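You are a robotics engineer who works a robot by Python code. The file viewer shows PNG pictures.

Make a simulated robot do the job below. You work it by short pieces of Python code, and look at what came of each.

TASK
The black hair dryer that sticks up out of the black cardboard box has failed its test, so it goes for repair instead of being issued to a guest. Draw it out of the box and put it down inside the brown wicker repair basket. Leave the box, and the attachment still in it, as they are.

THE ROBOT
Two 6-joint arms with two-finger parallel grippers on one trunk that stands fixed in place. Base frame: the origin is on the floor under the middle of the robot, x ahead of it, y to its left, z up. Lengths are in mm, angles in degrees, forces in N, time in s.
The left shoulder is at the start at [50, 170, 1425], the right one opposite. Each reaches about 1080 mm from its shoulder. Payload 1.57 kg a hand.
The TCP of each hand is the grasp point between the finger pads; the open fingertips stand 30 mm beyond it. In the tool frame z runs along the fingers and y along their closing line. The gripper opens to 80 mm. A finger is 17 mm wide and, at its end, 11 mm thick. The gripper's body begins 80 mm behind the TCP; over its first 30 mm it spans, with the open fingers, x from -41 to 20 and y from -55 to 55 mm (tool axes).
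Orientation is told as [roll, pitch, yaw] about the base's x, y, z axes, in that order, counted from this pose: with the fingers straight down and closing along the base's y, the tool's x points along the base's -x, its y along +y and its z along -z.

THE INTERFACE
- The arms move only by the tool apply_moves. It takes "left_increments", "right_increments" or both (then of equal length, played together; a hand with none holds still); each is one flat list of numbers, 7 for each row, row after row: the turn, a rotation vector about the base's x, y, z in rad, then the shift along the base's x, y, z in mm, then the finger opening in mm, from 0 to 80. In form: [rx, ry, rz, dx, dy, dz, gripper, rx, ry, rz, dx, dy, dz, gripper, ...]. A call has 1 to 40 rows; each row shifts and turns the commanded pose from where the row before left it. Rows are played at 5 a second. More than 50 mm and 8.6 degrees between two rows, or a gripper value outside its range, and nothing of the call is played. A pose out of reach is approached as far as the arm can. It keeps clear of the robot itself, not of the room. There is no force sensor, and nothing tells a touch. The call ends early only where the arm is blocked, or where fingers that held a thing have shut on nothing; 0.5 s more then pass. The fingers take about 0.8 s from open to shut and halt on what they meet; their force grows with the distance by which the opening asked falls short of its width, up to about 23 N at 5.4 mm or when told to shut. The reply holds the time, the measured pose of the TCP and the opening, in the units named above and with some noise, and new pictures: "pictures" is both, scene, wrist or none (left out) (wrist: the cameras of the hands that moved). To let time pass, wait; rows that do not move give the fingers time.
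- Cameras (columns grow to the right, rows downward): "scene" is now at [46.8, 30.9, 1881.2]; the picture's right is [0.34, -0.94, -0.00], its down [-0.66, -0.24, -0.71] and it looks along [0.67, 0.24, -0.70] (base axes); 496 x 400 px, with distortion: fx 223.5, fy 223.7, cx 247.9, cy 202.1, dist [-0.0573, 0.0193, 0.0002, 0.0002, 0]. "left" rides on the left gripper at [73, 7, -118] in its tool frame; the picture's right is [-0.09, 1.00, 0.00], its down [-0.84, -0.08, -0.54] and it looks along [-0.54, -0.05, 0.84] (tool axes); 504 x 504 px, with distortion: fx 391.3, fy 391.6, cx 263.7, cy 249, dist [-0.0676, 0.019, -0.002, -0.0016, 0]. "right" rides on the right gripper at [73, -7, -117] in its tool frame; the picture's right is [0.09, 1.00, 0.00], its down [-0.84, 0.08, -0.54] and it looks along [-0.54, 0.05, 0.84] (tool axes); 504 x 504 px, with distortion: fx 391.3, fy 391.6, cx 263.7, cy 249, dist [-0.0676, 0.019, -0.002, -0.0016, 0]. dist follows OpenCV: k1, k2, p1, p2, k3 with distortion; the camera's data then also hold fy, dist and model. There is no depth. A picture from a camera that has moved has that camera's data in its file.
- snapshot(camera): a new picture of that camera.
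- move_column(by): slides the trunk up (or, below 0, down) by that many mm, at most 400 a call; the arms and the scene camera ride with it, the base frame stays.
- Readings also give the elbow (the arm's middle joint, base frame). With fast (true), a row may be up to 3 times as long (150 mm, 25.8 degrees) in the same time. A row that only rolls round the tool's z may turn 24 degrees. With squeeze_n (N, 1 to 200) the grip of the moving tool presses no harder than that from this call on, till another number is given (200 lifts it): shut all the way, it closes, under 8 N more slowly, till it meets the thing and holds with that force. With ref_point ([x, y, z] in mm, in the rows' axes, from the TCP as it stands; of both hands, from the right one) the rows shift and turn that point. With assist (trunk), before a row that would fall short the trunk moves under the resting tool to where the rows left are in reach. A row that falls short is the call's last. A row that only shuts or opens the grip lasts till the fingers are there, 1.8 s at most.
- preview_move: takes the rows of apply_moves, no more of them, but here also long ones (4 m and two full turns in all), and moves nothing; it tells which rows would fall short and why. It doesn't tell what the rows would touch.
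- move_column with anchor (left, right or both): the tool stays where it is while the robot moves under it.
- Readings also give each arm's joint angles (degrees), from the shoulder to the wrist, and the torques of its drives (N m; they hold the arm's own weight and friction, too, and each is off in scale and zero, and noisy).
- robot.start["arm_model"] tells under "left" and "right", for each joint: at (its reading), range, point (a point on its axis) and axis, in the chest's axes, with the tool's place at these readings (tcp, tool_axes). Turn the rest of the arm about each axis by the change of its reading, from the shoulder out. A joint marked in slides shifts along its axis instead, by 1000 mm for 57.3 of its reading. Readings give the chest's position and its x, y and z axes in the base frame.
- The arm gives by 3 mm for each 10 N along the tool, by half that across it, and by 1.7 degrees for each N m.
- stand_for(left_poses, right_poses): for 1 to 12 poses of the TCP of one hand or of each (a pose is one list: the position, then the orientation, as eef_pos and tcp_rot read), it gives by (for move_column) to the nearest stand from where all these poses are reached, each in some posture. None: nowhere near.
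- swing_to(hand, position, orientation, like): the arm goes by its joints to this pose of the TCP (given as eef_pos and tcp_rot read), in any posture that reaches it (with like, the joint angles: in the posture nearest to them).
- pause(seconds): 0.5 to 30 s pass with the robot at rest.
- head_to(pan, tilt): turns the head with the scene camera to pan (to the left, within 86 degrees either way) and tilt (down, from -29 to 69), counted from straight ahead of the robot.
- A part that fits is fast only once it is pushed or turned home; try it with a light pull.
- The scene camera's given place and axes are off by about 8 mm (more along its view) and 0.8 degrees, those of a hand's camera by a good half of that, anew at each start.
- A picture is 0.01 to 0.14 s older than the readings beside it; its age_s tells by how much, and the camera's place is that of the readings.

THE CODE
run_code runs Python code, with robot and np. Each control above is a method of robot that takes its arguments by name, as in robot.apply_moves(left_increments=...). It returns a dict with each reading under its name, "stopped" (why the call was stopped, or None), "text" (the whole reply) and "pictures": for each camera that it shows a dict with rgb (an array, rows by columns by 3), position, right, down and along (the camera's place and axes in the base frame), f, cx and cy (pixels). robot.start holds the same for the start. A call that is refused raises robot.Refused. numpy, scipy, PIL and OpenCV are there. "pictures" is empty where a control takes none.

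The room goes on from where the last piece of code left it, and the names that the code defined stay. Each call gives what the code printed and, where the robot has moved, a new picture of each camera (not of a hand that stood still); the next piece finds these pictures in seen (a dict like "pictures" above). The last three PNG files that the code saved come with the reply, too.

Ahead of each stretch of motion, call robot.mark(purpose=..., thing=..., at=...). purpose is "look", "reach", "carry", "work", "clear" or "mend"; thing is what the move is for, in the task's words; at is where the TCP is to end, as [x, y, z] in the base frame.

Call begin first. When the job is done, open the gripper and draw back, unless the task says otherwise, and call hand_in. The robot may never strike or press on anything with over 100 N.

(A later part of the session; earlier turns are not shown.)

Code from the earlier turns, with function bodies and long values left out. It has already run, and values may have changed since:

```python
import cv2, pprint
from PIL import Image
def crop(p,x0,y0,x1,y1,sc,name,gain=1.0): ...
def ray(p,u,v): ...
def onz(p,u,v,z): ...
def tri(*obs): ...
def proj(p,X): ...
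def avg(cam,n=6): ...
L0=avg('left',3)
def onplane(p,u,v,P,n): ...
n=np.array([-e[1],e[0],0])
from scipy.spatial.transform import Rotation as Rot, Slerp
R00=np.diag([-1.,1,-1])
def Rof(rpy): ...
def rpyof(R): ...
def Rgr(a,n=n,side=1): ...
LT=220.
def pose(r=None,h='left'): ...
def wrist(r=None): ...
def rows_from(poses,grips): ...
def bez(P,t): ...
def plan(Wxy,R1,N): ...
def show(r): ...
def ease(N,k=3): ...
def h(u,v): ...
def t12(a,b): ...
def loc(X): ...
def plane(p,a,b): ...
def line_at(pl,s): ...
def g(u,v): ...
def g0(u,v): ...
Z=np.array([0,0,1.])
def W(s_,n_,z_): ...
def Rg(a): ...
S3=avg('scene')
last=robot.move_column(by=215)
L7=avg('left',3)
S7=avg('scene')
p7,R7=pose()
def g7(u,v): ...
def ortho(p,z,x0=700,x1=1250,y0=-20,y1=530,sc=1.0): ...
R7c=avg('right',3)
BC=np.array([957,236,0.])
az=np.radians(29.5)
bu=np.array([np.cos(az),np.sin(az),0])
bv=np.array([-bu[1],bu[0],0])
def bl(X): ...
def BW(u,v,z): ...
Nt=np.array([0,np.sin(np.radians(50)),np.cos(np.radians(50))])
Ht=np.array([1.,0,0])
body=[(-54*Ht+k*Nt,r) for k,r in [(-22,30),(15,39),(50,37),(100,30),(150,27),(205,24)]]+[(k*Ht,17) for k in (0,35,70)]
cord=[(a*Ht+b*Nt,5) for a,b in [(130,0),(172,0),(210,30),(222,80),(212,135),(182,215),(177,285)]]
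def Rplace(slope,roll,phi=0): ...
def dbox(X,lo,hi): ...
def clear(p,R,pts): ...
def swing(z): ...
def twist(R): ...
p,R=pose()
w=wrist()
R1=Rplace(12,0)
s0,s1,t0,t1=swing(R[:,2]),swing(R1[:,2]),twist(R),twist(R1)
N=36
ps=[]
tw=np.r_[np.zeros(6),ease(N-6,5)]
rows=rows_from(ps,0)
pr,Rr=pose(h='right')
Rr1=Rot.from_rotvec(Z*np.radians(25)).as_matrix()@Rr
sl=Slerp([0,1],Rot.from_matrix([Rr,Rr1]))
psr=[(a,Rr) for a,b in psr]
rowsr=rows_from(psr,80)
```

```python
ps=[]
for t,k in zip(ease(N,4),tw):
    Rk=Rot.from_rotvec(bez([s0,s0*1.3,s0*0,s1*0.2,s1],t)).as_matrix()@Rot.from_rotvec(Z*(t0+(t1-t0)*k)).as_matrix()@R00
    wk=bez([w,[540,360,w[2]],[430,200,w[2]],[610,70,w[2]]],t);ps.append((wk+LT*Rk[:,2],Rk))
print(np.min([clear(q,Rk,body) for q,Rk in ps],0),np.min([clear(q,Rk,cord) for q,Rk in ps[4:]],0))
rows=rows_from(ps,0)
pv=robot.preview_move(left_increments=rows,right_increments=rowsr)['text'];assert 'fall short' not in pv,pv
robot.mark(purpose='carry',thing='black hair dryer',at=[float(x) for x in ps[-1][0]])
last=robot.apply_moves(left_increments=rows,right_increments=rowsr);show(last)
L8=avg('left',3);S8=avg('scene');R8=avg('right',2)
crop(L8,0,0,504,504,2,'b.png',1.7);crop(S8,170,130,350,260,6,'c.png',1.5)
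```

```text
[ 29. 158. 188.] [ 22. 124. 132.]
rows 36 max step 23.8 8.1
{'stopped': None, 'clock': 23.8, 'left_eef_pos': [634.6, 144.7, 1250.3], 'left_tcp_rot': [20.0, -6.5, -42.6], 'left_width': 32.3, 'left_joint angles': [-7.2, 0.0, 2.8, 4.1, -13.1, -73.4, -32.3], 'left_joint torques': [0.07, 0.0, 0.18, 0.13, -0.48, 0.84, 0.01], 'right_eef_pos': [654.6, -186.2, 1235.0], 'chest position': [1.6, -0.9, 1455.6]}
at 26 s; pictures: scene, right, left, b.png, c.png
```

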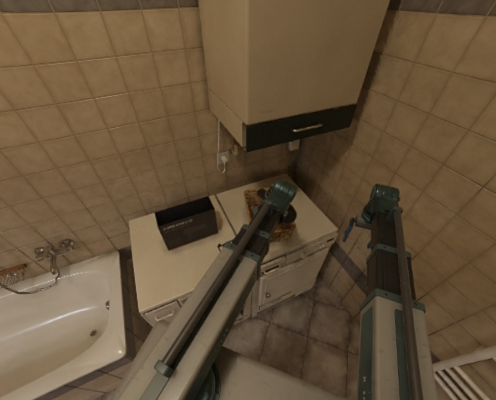

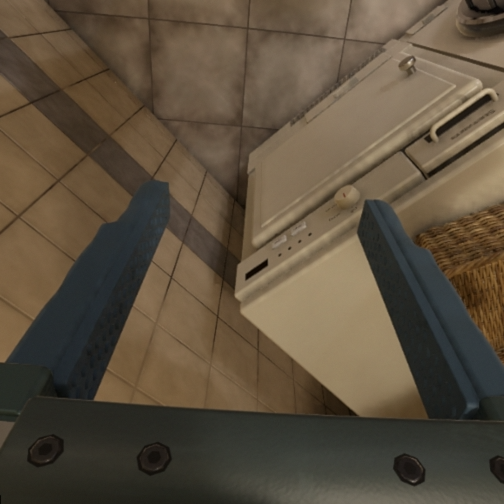

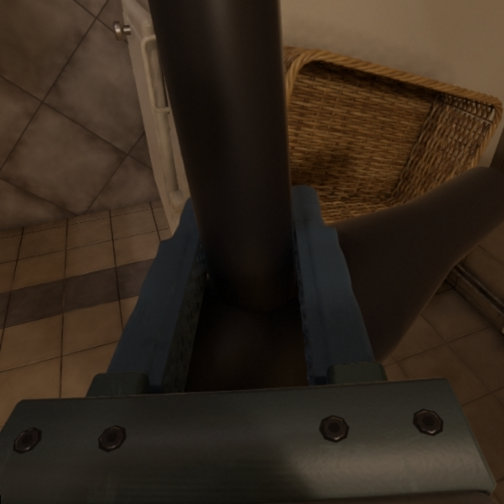

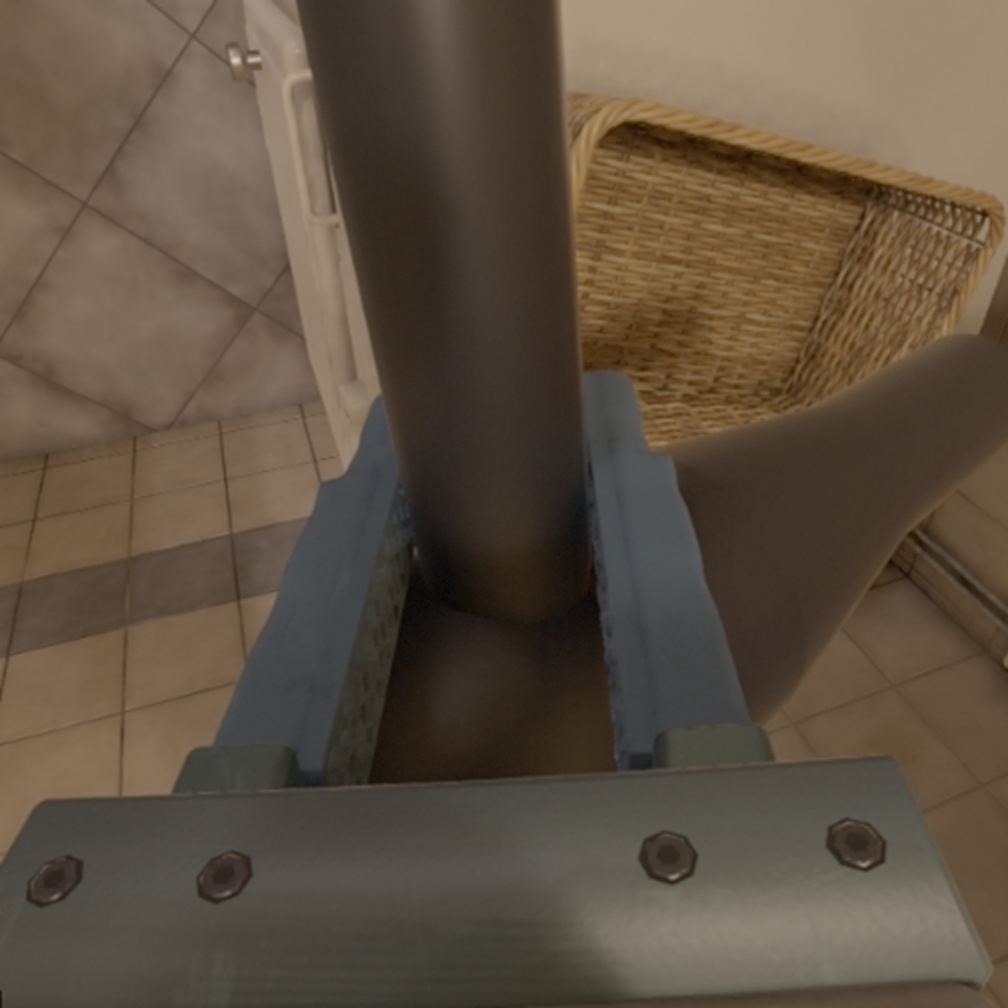

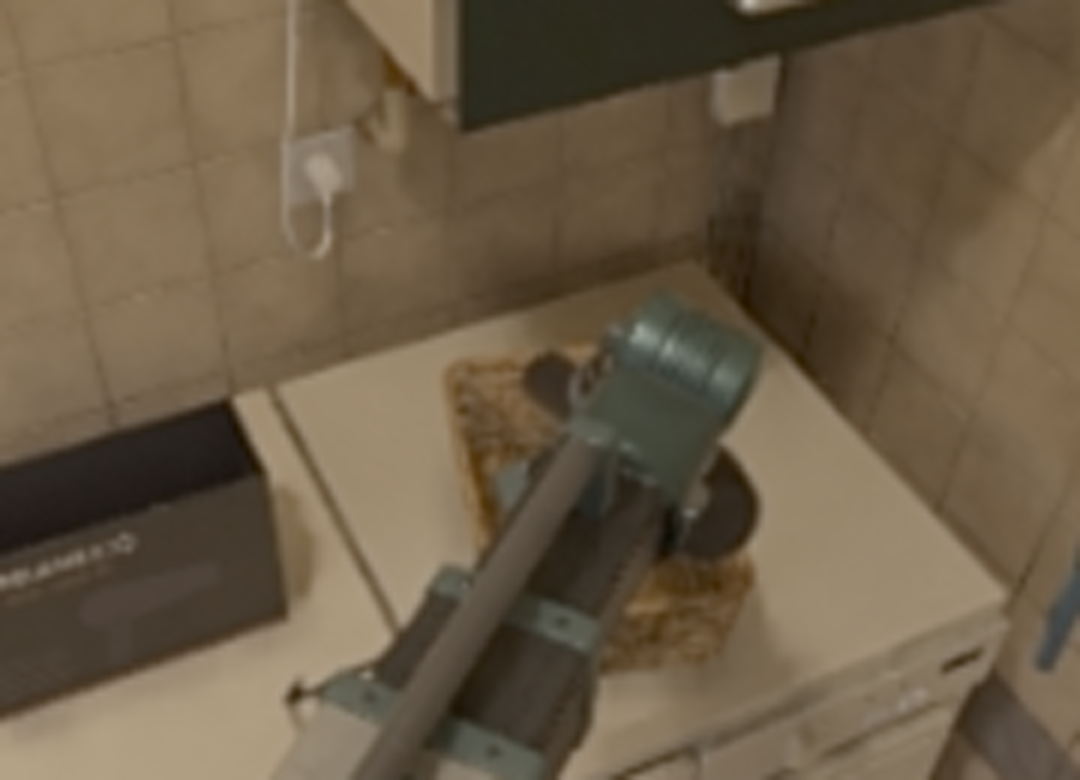

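```python
print(last['text'])
p,R=pose()
for i in range(28,37): print(i,ps[i][0].round(1),rpyof(ps[i][1]).round(1))
print(proj(S8,[p+R@q for q,r in cord]).round())
crop(S8,190,200,290,300,10,'a.png',1.5)
crop(R8,0,0,504,504,2,'b.png',1.3)
```

```text
clock: 23.8
left_eef_pos: [634.6, 144.7, 1250.3]
left_tcp_rot: [20.0, -6.5, -42.6]
left_width: 32.3
left_joint angles: [-7.2, 0.0, 2.8, 4.1, -13.1, -73.4, -32.3]
left_joint torques: [0.07, 0.0, 0.18, 0.13, -0.48, 0.84, 0.01]
left_elbow: [463.9, 118.7, 1461.4]
left hand out of reach, approached as far as the arm can: row 32 (row 32: the arm can't take that pose from this posture; short by 10.0 mm and 4.0 degrees)
right_eef_pos: [654.6, -186.2, 1235.0]
right_tcp_rot: [0.0, 0.1, 0.1]
right_width: 79.8
right_joint angles: [1.5, 0.0, 5.7, 6.0, 0.0, -90.0, -1.5]
right_joint torques: [-0.02, 0.03, 0.36, 0.16, 0.0, -0.01, 0.01]
right_elbow: [553.3, -185.3, 1456.1]
left joints allow a turn about the tool's z of: [140.0, -200.0]
right joints allow a turn about the tool's z of: [170.0, -170.0]
trunk travel left (down, up): [-962.0, 8.0]
chest position: [1.6, -0.9, 1455.6]
chest axes: [[1.0, 0.0, -0.0015], [0.0, 1.0, 0.0], [0.0015, 0.0, 1.0]]
head pan, tilt: [20.0, 44.5]
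28 [ 585.   180.6 1242. ] [ 11.3 -10.8 -15.8]
29 [ 596.8  169.4 1243.2] [ 13.4 -10.  -23.6]
30 [ 610.8  159.  1244.9] [ 15.8  -9.  -31.3]
31 [ 627.   149.4 1247.1] [ 18.4  -7.5 -38.9]
32 [ 645.2  140.5 1249.8] [ 21.2  -5.6 -46.3]
33 [ 665.6  132.3 1253.2] [ 23.9  -3.7 -52.1]
34 [ 682.2  126.4 1256.3] [ 25.9  -2.  -56.4]
35 [ 693.9  122.7 1258.5] [ 27.3  -0.7 -59.1]
36 [ 699.9  120.9 1259.7] [ 28.    0.  -60.5]
[[242. 230.]
 [233. 235.]
 [221. 236.]
 [215. 231.]
 [213. 224.]
 [215. 214.]
 [212. 207.]]
at 26 s; pictures: a.png, b.png
```

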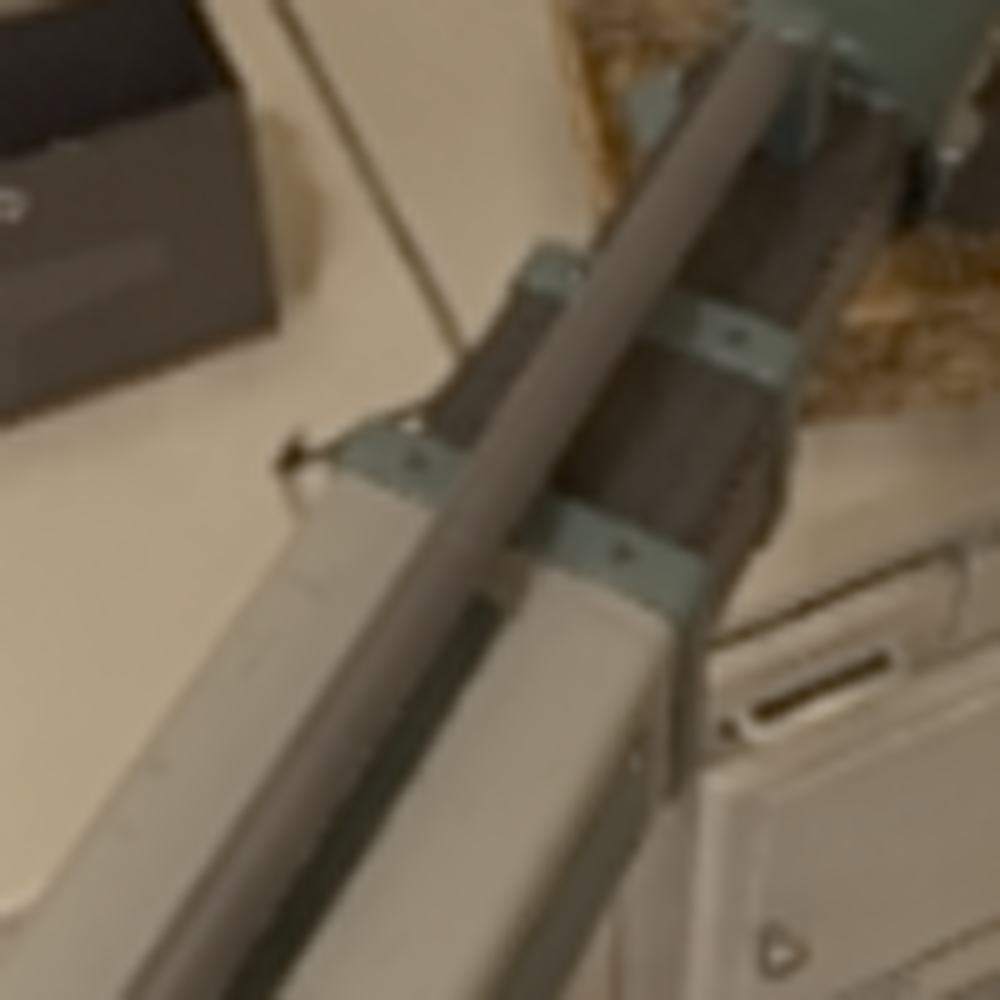

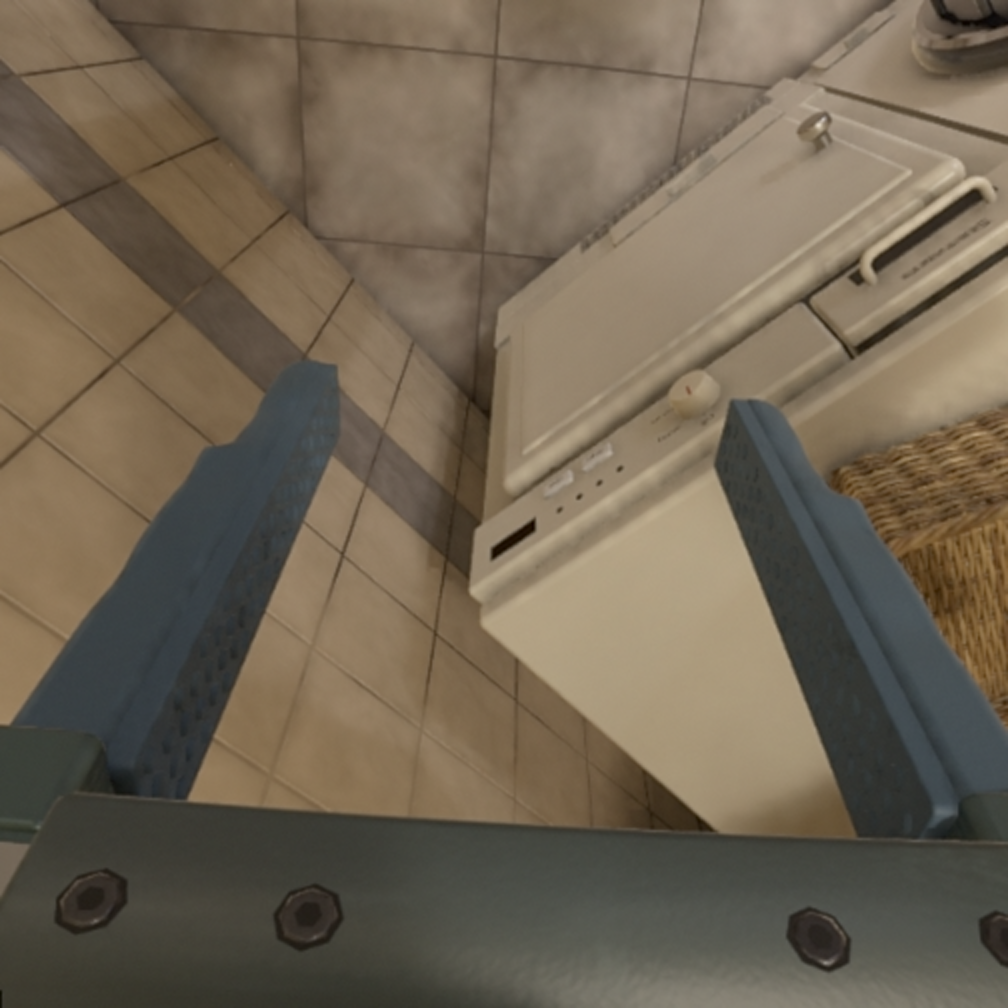

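```python
p,R=pose();he=p+80*R[:,0]
for zz in (1100,1050,1000,950):
    X=onz(S8,218.5,245.2,zz);print('knot?',X.round(),np.linalg.norm(X-he).round(),((X-p)@np.stack([R@Ht,R@Nt],1)).round())
def goto(T,R1,N,grip=0,via=None,purpose='carry',do=True):
    w1=T-LT*R1[:,2];ps=plan(([via] if via is not None else [])+[w1[:2]],R1,N);rows=rows_from(ps,grip)
    pv=robot.preview_move(left_increments=rows)['text'];print('wrist',w1.round(),'tcp',ps[-1][0].round(),bl(ps[-1][0]),pv)
    print('clear',np.min([clear(q,Rk,body) for q,Rk in ps],0),'wrist clear',np.min([clear(q,Rk,[(np.array([0,0,-LT]),55)]) for q,Rk in ps],0))
    if do and 'fall short' not in pv:
        global last
        robot.mark(purpose=purpose,thing='black hair dryer',at=[float(x) for x in ps[-1][0]])
        last=robot.apply_moves(left_increments=rows);show(last)
        if 'out of reach' in last['text']: print(last['text'])
    return ps
RA=Rplace(-2,4,-40)
ps=goto(BW(-115,-125,1290),RA,18)
L9=avg('left',3);S9=avg('scene');R9=avg('right',2)
crop(S9,190,140,350,260,6,'c.png',1.5);crop(R9,0,0,504,504,1.5,'b.png',1.3)
```

```text
knot? [ 527.  341. 1100.] 207.0 [228. 111.]
knot? [ 557.  360. 1050.] 251.0 [225. 160.]
knot? [ 586.  380. 1000.] 302.0 [222. 209.]
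knot? [616. 399. 950.] 356.0 [219. 259.]
rows 18 max step 19.5 3.9
wrist [ 772.   86. 1453.] tcp [ 918.   71. 1293.] [-115. -125. 1293.] left hand would fall short: row 14 (row 14: the arm can't take that pose from this posture; short by 19.0 mm and 4.0 degrees; no clear posture reaches the last pose from here; it does with the tool turned by [-11.0, 3.0, -10.0] degrees about the base axes; with assist the robot looks for a place from which the rows are in reach)
clear [255.  78. 205.] wrist clear [512. 134. 447.]
at 26 s; pictures: scene, c.png, b.png
```

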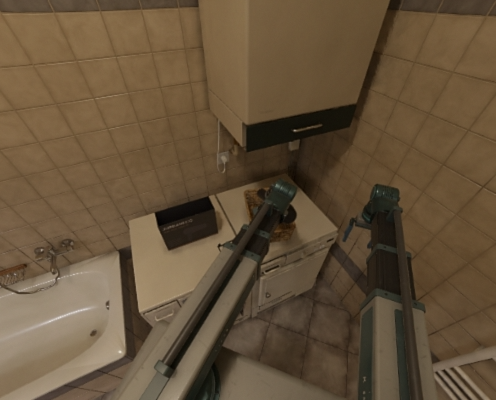

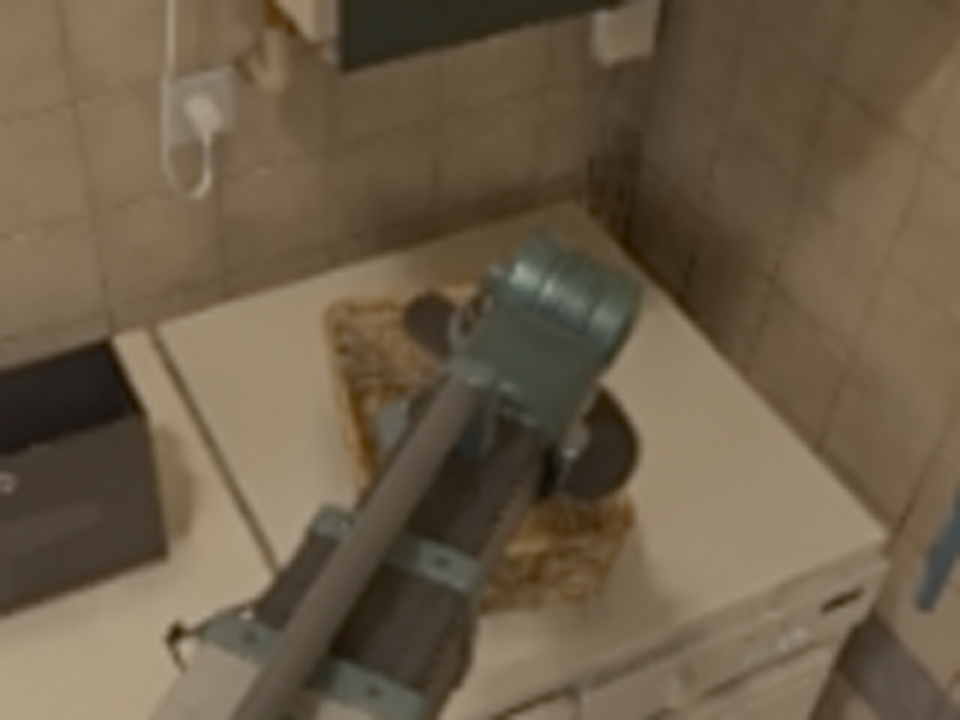

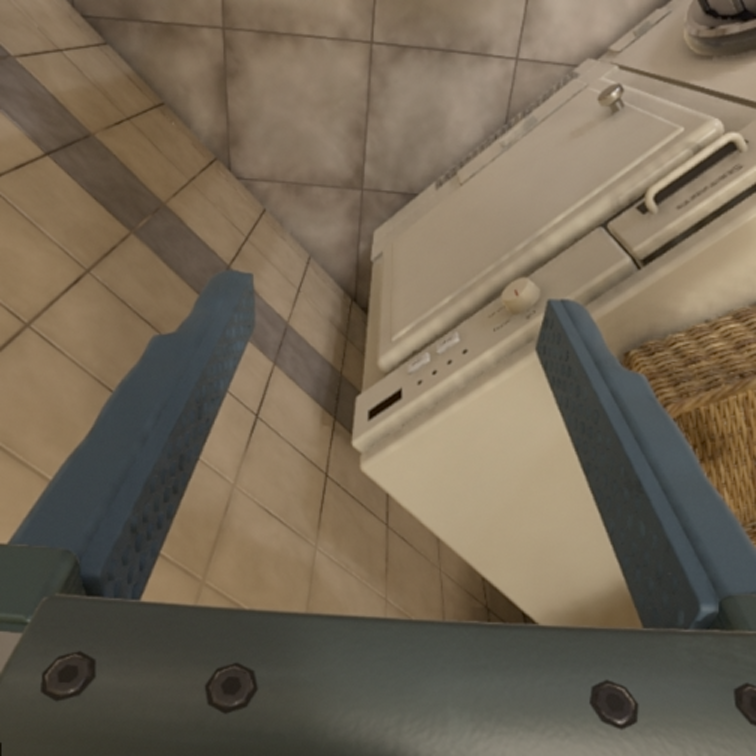

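```python
import re
base=np.array(rows_from(ps,0)).reshape(-1,7);wt=np.diff(ease(18))
for dz in (-4,-3,-2,-1,-.5,0,.5,1,2,3,4):
    a=base.copy();a[:,5]+=dz*wt
    print(dz,robot.preview_move(left_increments=[float(x) for x in a.ravel()])['text'][:110], '|', robot.preview_move(left_increments=[0,0,0,10,0,dz,0])['text'][:40])
```

```text
rows 18 max step 19.5 3.9
-4 every row is in reach | left hand would fall short: row 1 (row 1
-3 every row is in reach | every row is in reach
-2 every row is in reach | every row is in reach
-1 left hand would fall short: row 16 (row 16: the arm can't take that pose from this posture; short by 9.0 mm an | every row is in reach
-0.5 left hand would fall short: row 14 (row 14: the arm can't take that pose from this posture; short by 10.0 mm a | every row is in reach
0 left hand would fall short: row 14 (row 14: the arm can't take that pose from this posture; short by 19.0 mm a | every row is in reach
0.5 left hand would fall short: row 14 (row 14: the arm can't take that pose from this posture; short by 19.0 mm a | every row is in reach
1 left hand would fall short: row 13 (row 13: the arm can't take that pose from this posture; short by 19.0 mm a | every row is in reach
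2 left hand would fall short: row 12 (row 12: the arm can't take that pose from this posture; short by 20.0 mm a | left hand would fall short: row 1 (row 1
3 left hand would fall short: row 8, 16 (row 8: the arm can't take that pose from this posture; short by 11.0 mm | left hand would fall short: row 1 (row 1
4 left hand would fall short: row 8, 14 (row 8: the arm can't take that pose from this posture; short by 21.0 mm | left hand would fall short: row 1 (row 1
at 26 s; pictures: scene
```

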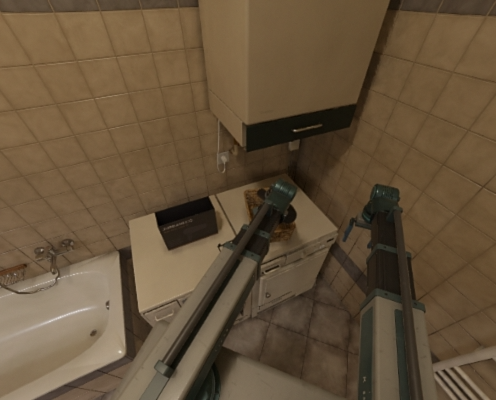

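```python
def fit(rows):
    base=np.array(rows).reshape(-1,7);wt=np.diff(ease(len(base)));ok=[]
    def mk(dz):
        a=base.copy();a[:,5]+=dz*wt;return [float(x) for x in a.ravel()]
    for dz in range(-7,8):
        if 'fall short' not in robot.preview_move(left_increments=mk(dz))['text']: ok.append(dz)
    print('ok dz',ok)
    return mk(np.mean(ok)) if ok else None
def play(ps,grip=0,purpose='carry'):
    global last
    rows=fit(rows_from(ps,grip));assert rows is not None
    robot.mark(purpose=purpose,thing='black hair dryer',at=[float(x) for x in ps[-1][0]])
    last=robot.apply_moves(left_increments=rows);show(last)
    if 'out of reach' in last['text']: print(last['text'])
def path(T,R1,N,via=None):
    w1=T-LT*R1[:,2];ps=plan(([via] if via is not None else [])+[w1[:2]],R1,N)
    print('wrist',w1.round(),'tcp',ps[-1][0].round(),bl(ps[-1][0]))
    print('clear',np.min([clear(q,Rk,body) for q,Rk in ps],0),'wrist clear',np.min([clear(q,Rk,[(np.array([0,0,-LT]),55)]) for q,Rk in ps],0))
    return ps
def col(by,purpose='carry'):
    global last
    p,R=pose();robot.mark(purpose=purpose,thing='black hair dryer',at=[float(p[0]),float(p[1]),float(p[2]+by)])
    last=robot.move_column(by=float(by));show(last)
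RA=Rplace(0,0,-35)
ps=path(BW(-125,-85,1285),RA,15);play(ps)
L9=avg('left',3);S9=avg('scene');R9=avg('right',2)
crop(S9,190,140,350,260,6,'c.png',1.5);crop(L9,0,0,504,504,1.5,'b.png',1.5)
```

```text
wrist [ 749.  114. 1454.] tcp [ 890.  100. 1287.] [-125.  -85. 1287.]
clear [255.  84. 205.] wrist clear [494. 130. 447.]
rows 15 max step 21.4 4.3
ok dz [-6, -5, -4, -3, -2, -1]
{'stopped': None, 'clock': 29.3, 'left_eef_pos': [892.3, 101.5, 1285.5], 'left_tcp_rot': [39.7, 0.2, -95.8], 'left_width': 32.3, 'left_joint angles': [-4.5, 0.0, 8.1, 9.2, 0.8, -50.2, -91.6], 'left_joint torques': [0.47, 0.0, -0.26, -0.39, 0.05, 1.44, 0.08], 'right_eef_pos': [654.6, -186.3, 1234.7], 'chest position': [3.0, 0.3, 1455.9]}
at 29 s; pictures: scene, left, c.png, b.png
```

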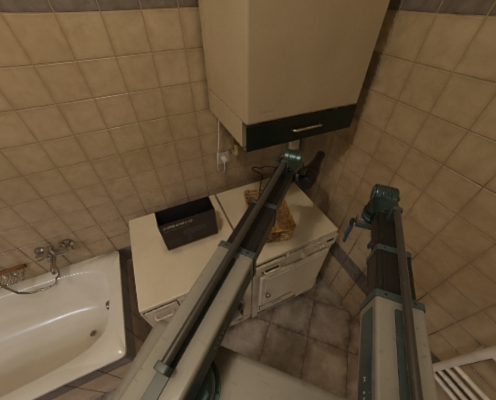

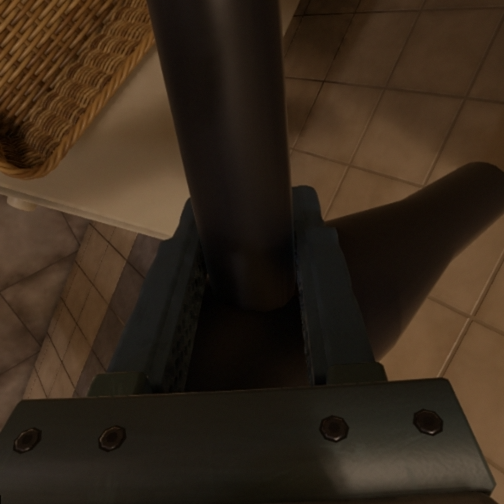

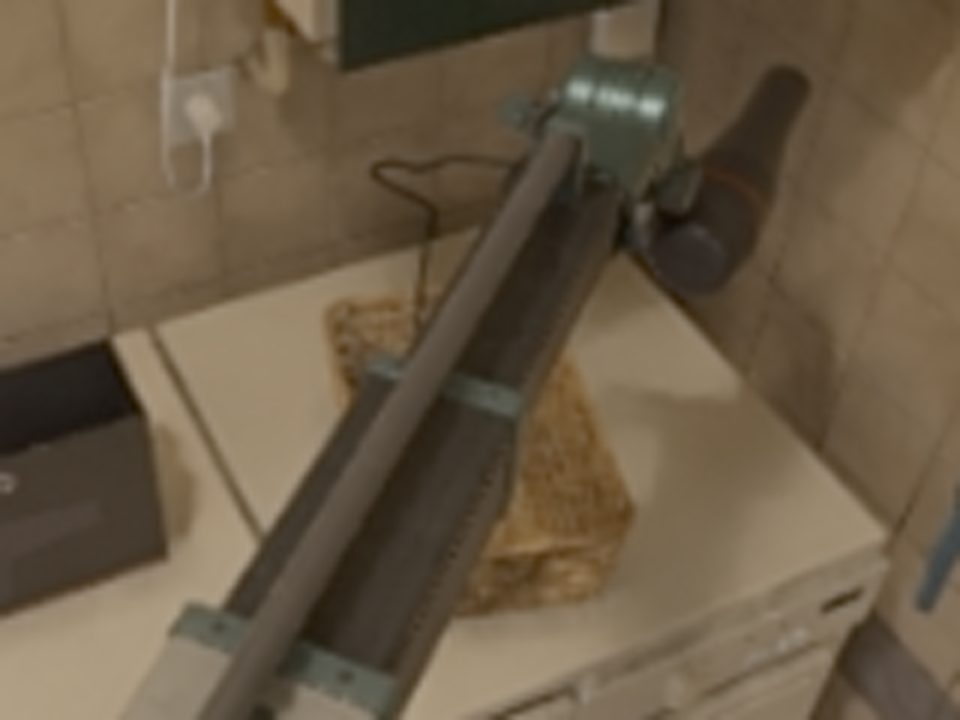

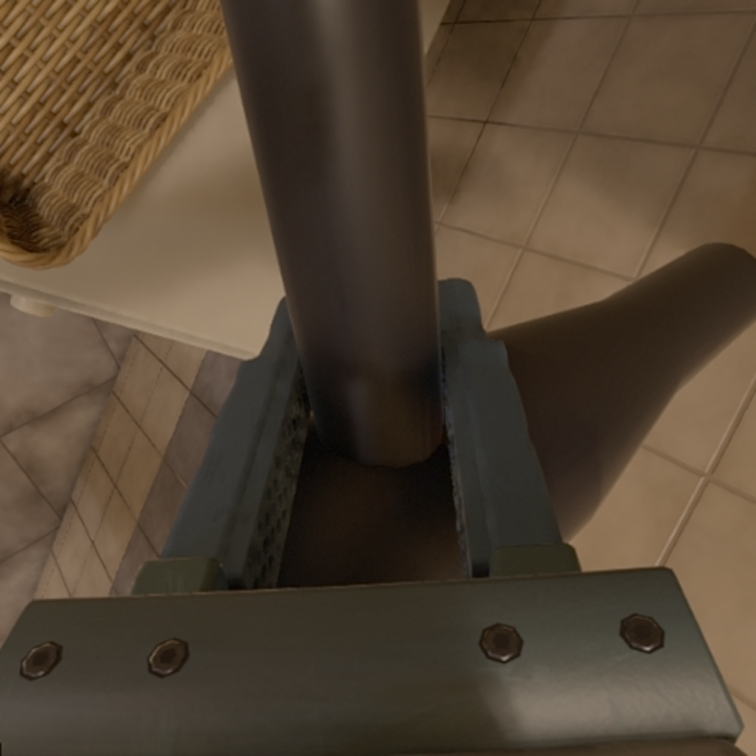

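```python
def g9(u,v): return (190+(u+.5)/6-.5,140+(v+.5)/6-.5)
print('kink',[bl(onz(S9,*g9(375,170),z)) for z in (1280,1240,1200)])
print('bend',[bl(onz(S9,*g9(433,212),z)) for z in (1200,1160,1120)])
print('low',[bl(onz(S9,*g9(418,320),z)) for z in (1080,1030,980)])
p,R=pose()
for uv in [(788,68),(700,294)]: print('barrel',((onz(S9,*g9(*uv),p[2]+(12 if uv[1]<100 else -25))-p)@np.stack([R@Ht,R@Nt],1)).round())
col(-120)
S10=avg('scene');R10=avg('right',2)
crop(S10,190,140,350,260,6,'c.png',1.5)
```

```text
kink [array([ -35.,  105., 1280.]), array([  20.,   95., 1240.]), array([  74.,   84., 1200.])]
bend [array([   5.,   46., 1200.]), array([  56.,   33., 1160.]), array([ 106.,   21., 1120.])]
low [array([   0.,   56., 1080.]), array([  54.,   43., 1030.]), array([107.,  30., 980.])]
barrel [-61. 230.]
barrel [-65. -49.]
{'stopped': None, 'clock': 31.1, 'left_eef_pos': [892.6, 101.8, 1164.5], 'left_tcp_rot': [39.6, -0.1, -95.7], 'left_width': 32.3, 'left_joint angles': [-4.5, 0.0, 8.0, 9.2, 1.0, -50.2, -91.6], 'left_joint torques': [0.04, 0.0, -0.14, -0.17, 0.18, 1.62, 0.01], 'right_eef_pos': [654.6, -185.0, 1113.6], 'chest position': [2.3, -0.9, 1335.4]}
at 32 s; pictures: scene, right, left, c.png
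```

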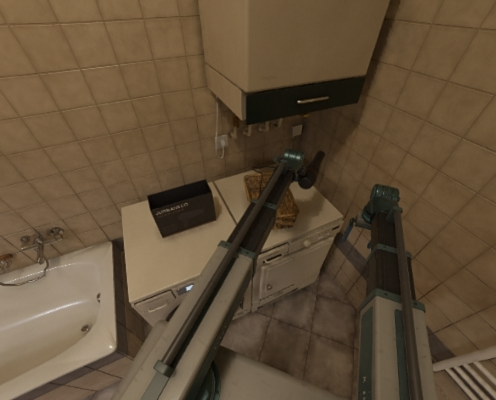

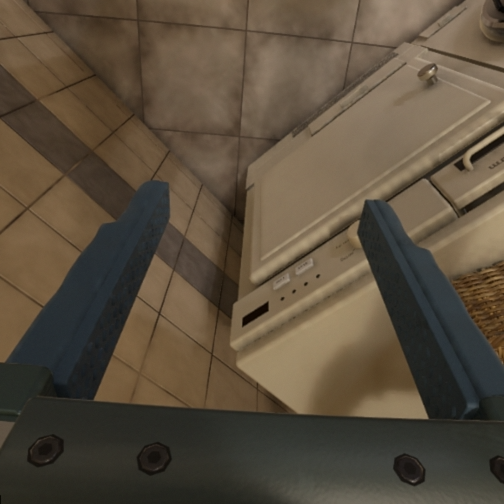

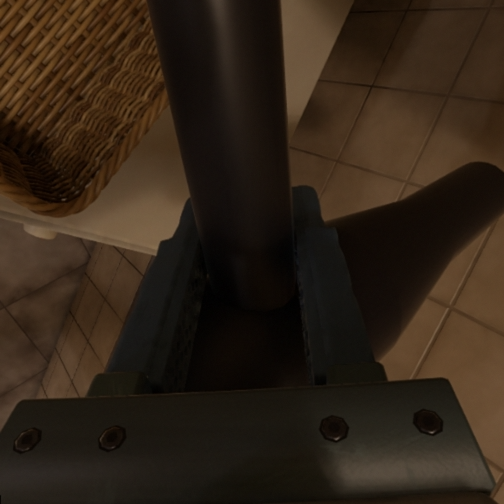

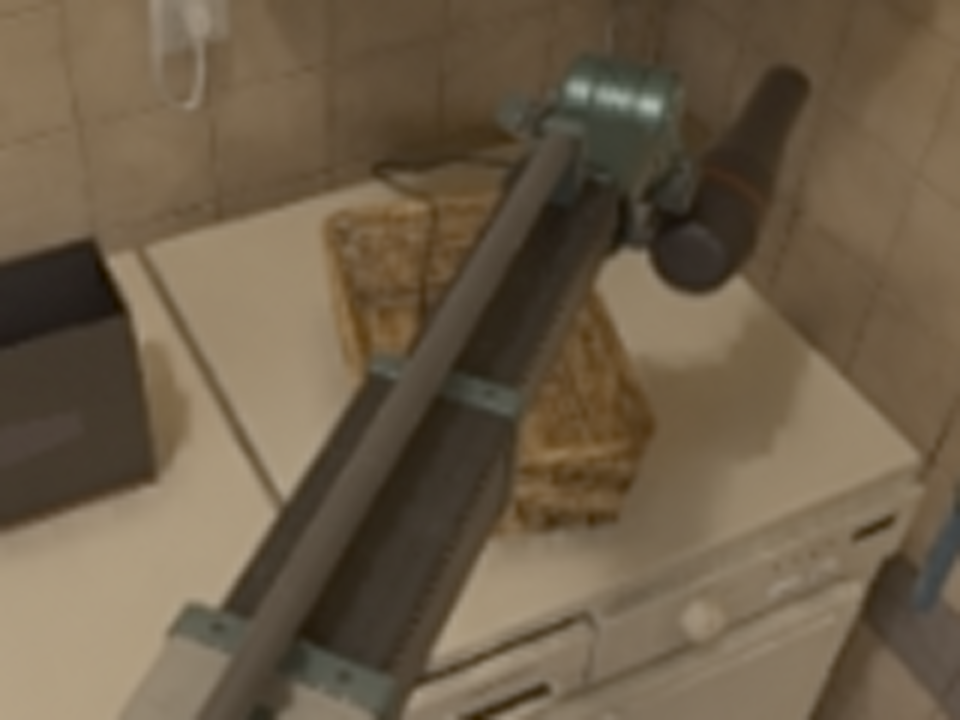

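```python
L10=avg('left',3)
def rect(hu,hv,z): 
    c=[(-hu,-hv),(hu,-hv),(hu,hv),(-hu,hv),(-hu,-hv)]
    return np.array([BW(*(np.array(a)*(1-t)+np.array(b)*t),z) for a,b in zip(c[:-1],c[1:]) for t in np.linspace(0,1,40)])
def over(P,sc=1.5,g=1.5):
    im=cv2.resize((np.clip(P['rgb']/255,0,1)**(1/g)*255).astype(np.uint8),None,fx=sc,fy=sc,interpolation=cv2.INTER_CUBIC)
    for X,c in [(rect(163,105,950),(0,255,0)),(rect(157,97,843),(0,160,255))]:
        X=X[(X-P['position'])@P['along']>30]
        for u,v in proj(P,X):
            if abs(u)<2000 and abs(v)<2000: cv2.circle(im,(int((u+.5)*sc),int((v+.5)*sc)),1,c,-1)
    return im
Image.fromarray(np.vstack([np.hstack([over(L0),over(L8)]),np.hstack([over(L10),over(R7c)])])).save('a.png')
```

```text
at 32 s; pictures: a.png
```

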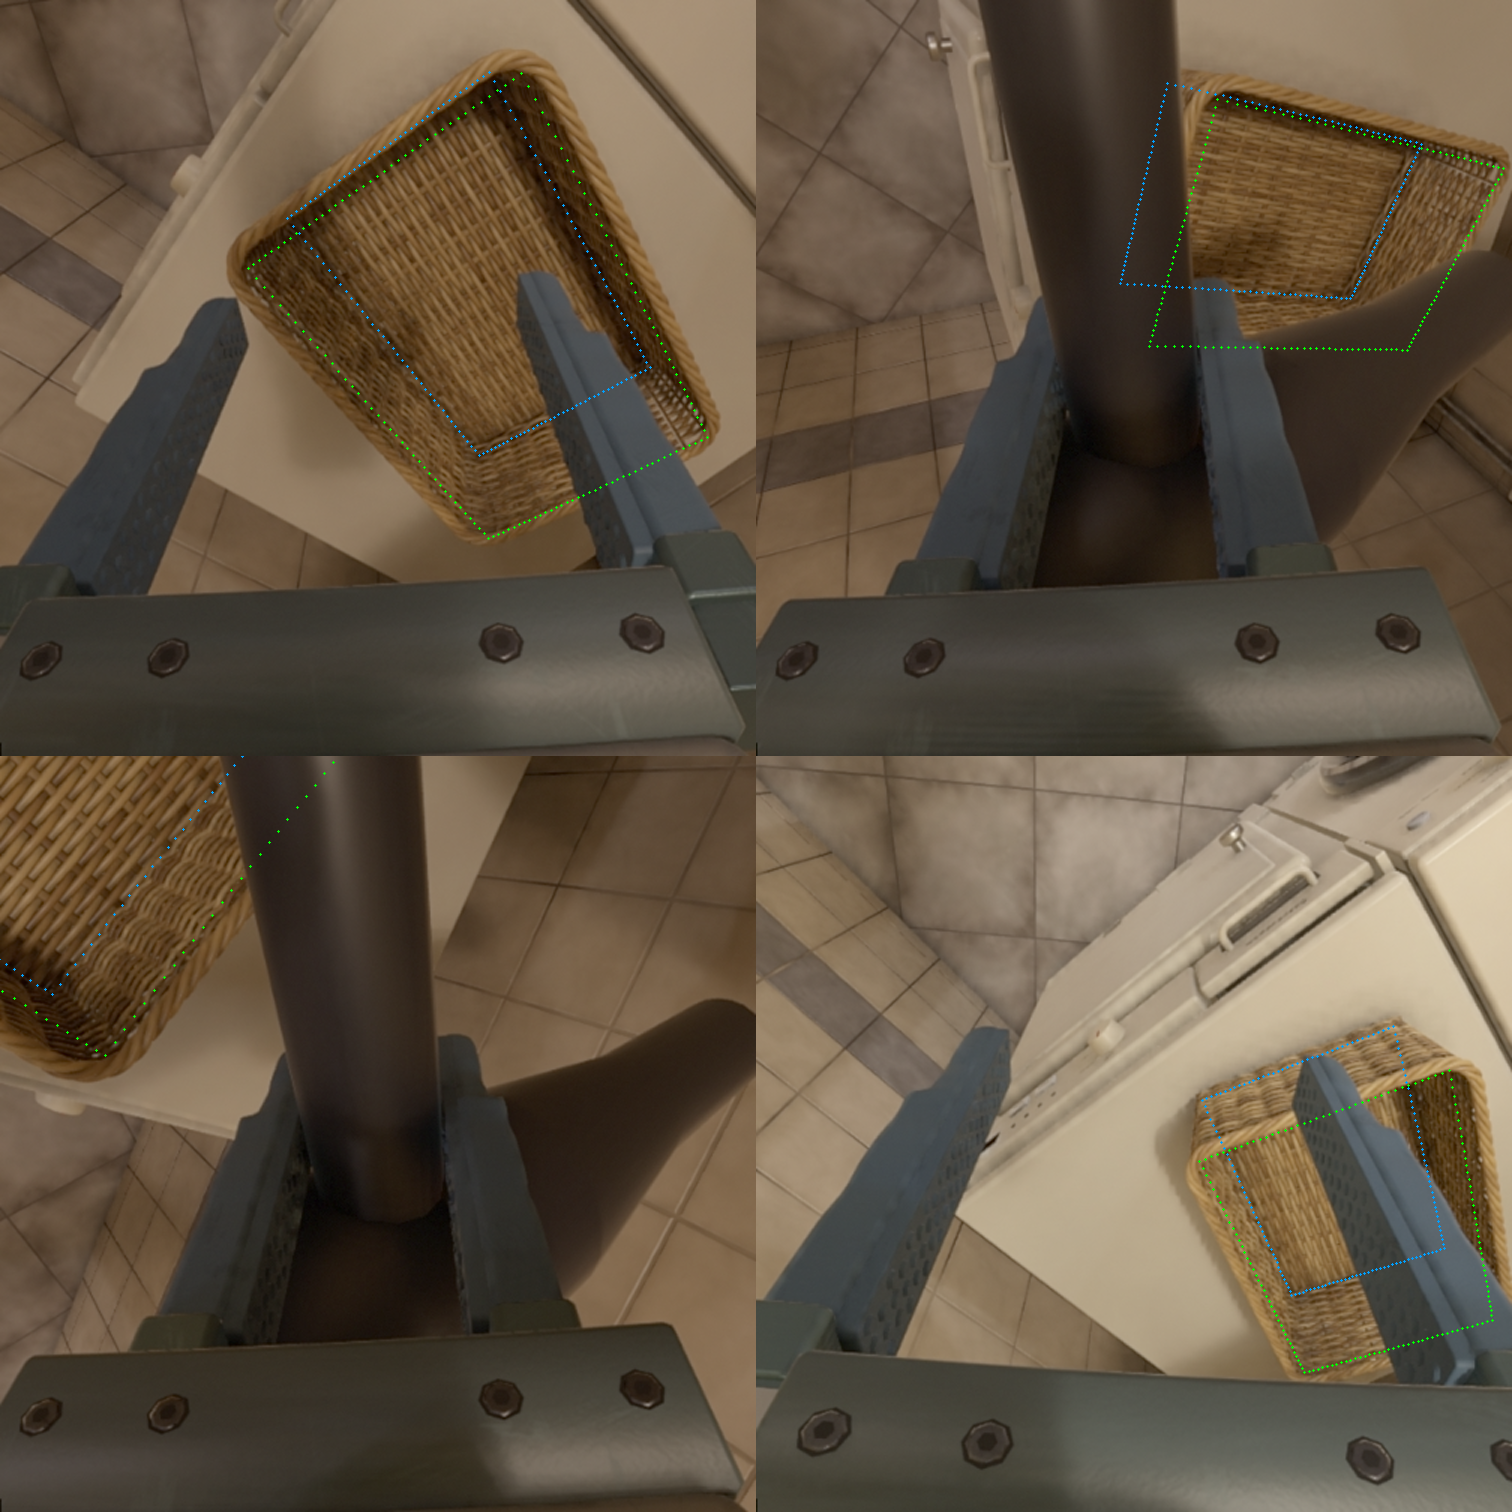

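```python
from scipy.spatial import cKDTree
wp_=[]
for z in np.arange(843,959,4):
    f=(z-843)/110
    for th in (0,6,13):
        u0,u1,hv=-157-6*f-th,150+6*f+th,97+8*f+th
        wp_+=[BW(u,s_*hv,z) for u in np.arange(u0,u1,3) for s_ in (-1,1)]+[BW(u,v,z) for v in np.arange(-hv,hv,3) for u in (u0,u1)]
tree=cKDTree(wp_)
body=[(-55*Ht+k*Nt,r) for k,r in [(-22,31),(0,36),(20,39),(50,38),(75,34),(100,30),(125,28),(150,27),(180,26),(207,25)]]+[(k*Ht,17) for k in (0,20,40,55,68)]
def hand(wd): return [(np.array([x,y,z],float),0) for x in (-41,-20,0,20) for y in (-55,-28,0,28,55) for z in (-80,-95,-110)]+[(np.array([x,s_*(wd/2+(14 if z>-60 else 20)),z]),0) for x in (-9,9) for s_ in (-1,1) for z in range(-80,31,10)]+[(np.array([75,7,-122.]),25)]
def bclear(p,R,pts):
    X=np.array([p+R@q for q,r in pts]);r=np.array([r for q,r in pts])
    return (tree.query(X)[0]-r).min().round(),(X[:,2]-r-843).min().round()
RB=Rplace(0,-28,-40);TB=BW(-98,-66,984)
print(bclear(TB,RB,body),bclear(TB,RB,hand(33)))
ps=path(TB,RB,8);play(ps)
col(984-pose()[0][2])
S11=avg('scene');L11=avg('left',2)
crop(S11,200,110,360,230,6,'c.png',1.5);crop(L11,0,0,504,504,1.5,'b.png',1.5)
```

```text
(np.float64(16.0), np.float64(92.0)) (np.float64(20.0), np.float64(99.0))
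wrist [ 780.  234. 1133.] tcp [ 904.  130. 1185.] [ -98.  -66. 1185.]
clear [329. 158. 168.] wrist clear [323.  45. 321.]
rows 8 max step 7.6 4.7
ok dz [-7, -5, -3, -2, -1, 0, 1, 2, 3]
{'stopped': None, 'clock': 34.4, 'left_eef_pos': [901.6, 129.8, 1184.3], 'left_tcp_rot': [39.8, -27.7, -100.1], 'left_width': 32.6, 'left_joint angles': [4.9, 0.0, 8.8, 10.0, 36.8, -58.1, -105.7], 'left_joint torques': [0.24, -0.01, -0.32, -0.34, 1.04, 1.1, -0.06], 'right_eef_pos': [655.4, -186.6, 1114.9], 'chest position': [2.3, 0.2, 1337.6]}
{'stopped': None, 'clock': 37.5, 'left_eef_pos': [901.7, 129.3, 987.9], 'left_tcp_rot': [40.4, -28.5, -100.3], 'left_width': 32.6, 'left_joint angles': [5.1, 0.0, 8.8, 10.0, 38.0, -58.0, -106.0], 'left_joint torques': [0.59, 0.0, -1.81, -1.9, 0.0, -0.36, -0.19], 'right_eef_pos': [655.0, -186.1, 913.8], 'chest position': [0.2, 0.3, 1135.3]}
at 37 s; pictures: scene, right, left, c.png, b.png
```

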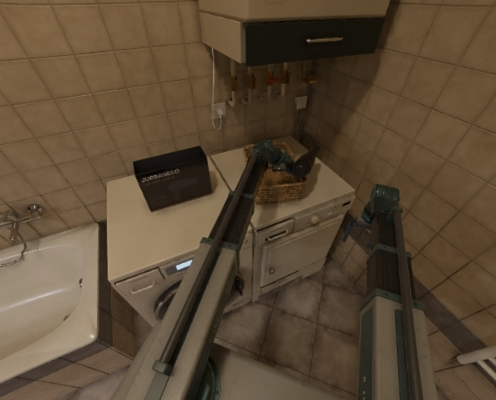

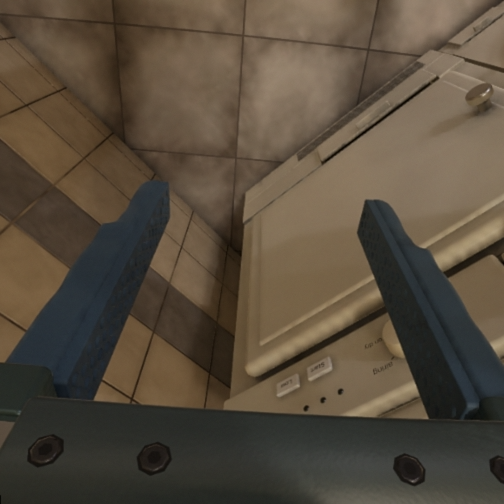

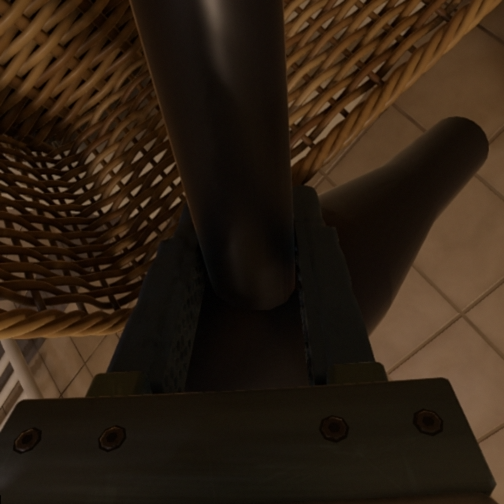

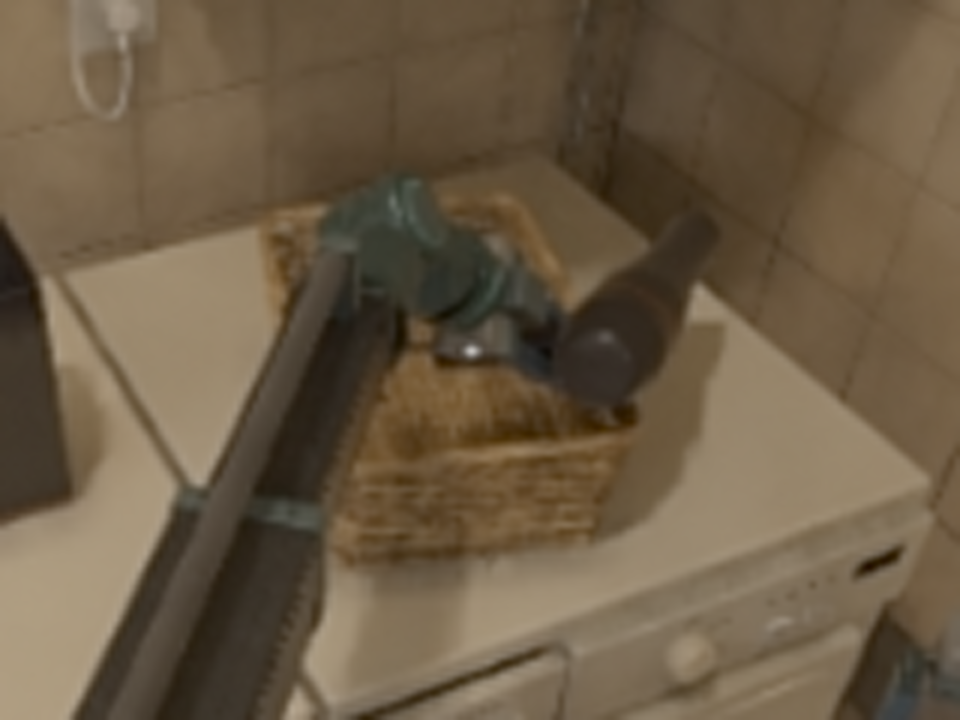

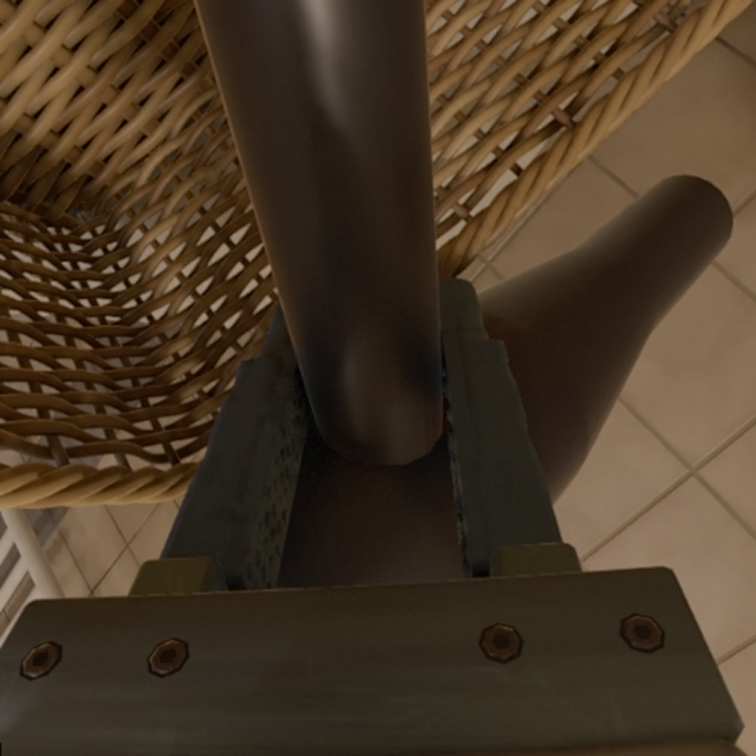

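```python
p,R=pose()
def over2(P,Rd,td,sc=1.5,g=1.6):
    im=over(P,sc,g);p,R=pose()
    for q,r in body:
        X=p+R@(Rd@q+td+(np.array([0,-5,0]) if P['f']>300 else 0));u,v=proj(P,X)[0];d=(X-P['position'])@P['along']
        cv2.circle(im,(int((u+.5)*sc),int((v+.5)*sc)),int(r*P['f']/d*sc),(255,60,60),1)
    return im
from scipy.optimize import least_squares
def conefit(P,pp,RR,pts,prof,x0=np.zeros(3)):
    o=(P['position']-pp)@RR+np.array([0,5,0]);D=np.array([ray(P,*uv)[1]@RR for uv in pts]);return o,D
Image.fromarray(over2(L11,np.eye(3),np.zeros(3),2)).save('a.png')
Image.fromarray(over2(S11,np.eye(3),np.zeros(3),8)[120*8:220*8,215*8:345*8]).save('b.png')
crop(S11,225,125,335,215,9,'c.png',1.5)
```

```text
at 37 s; pictures: a.png, b.png, c.png
```

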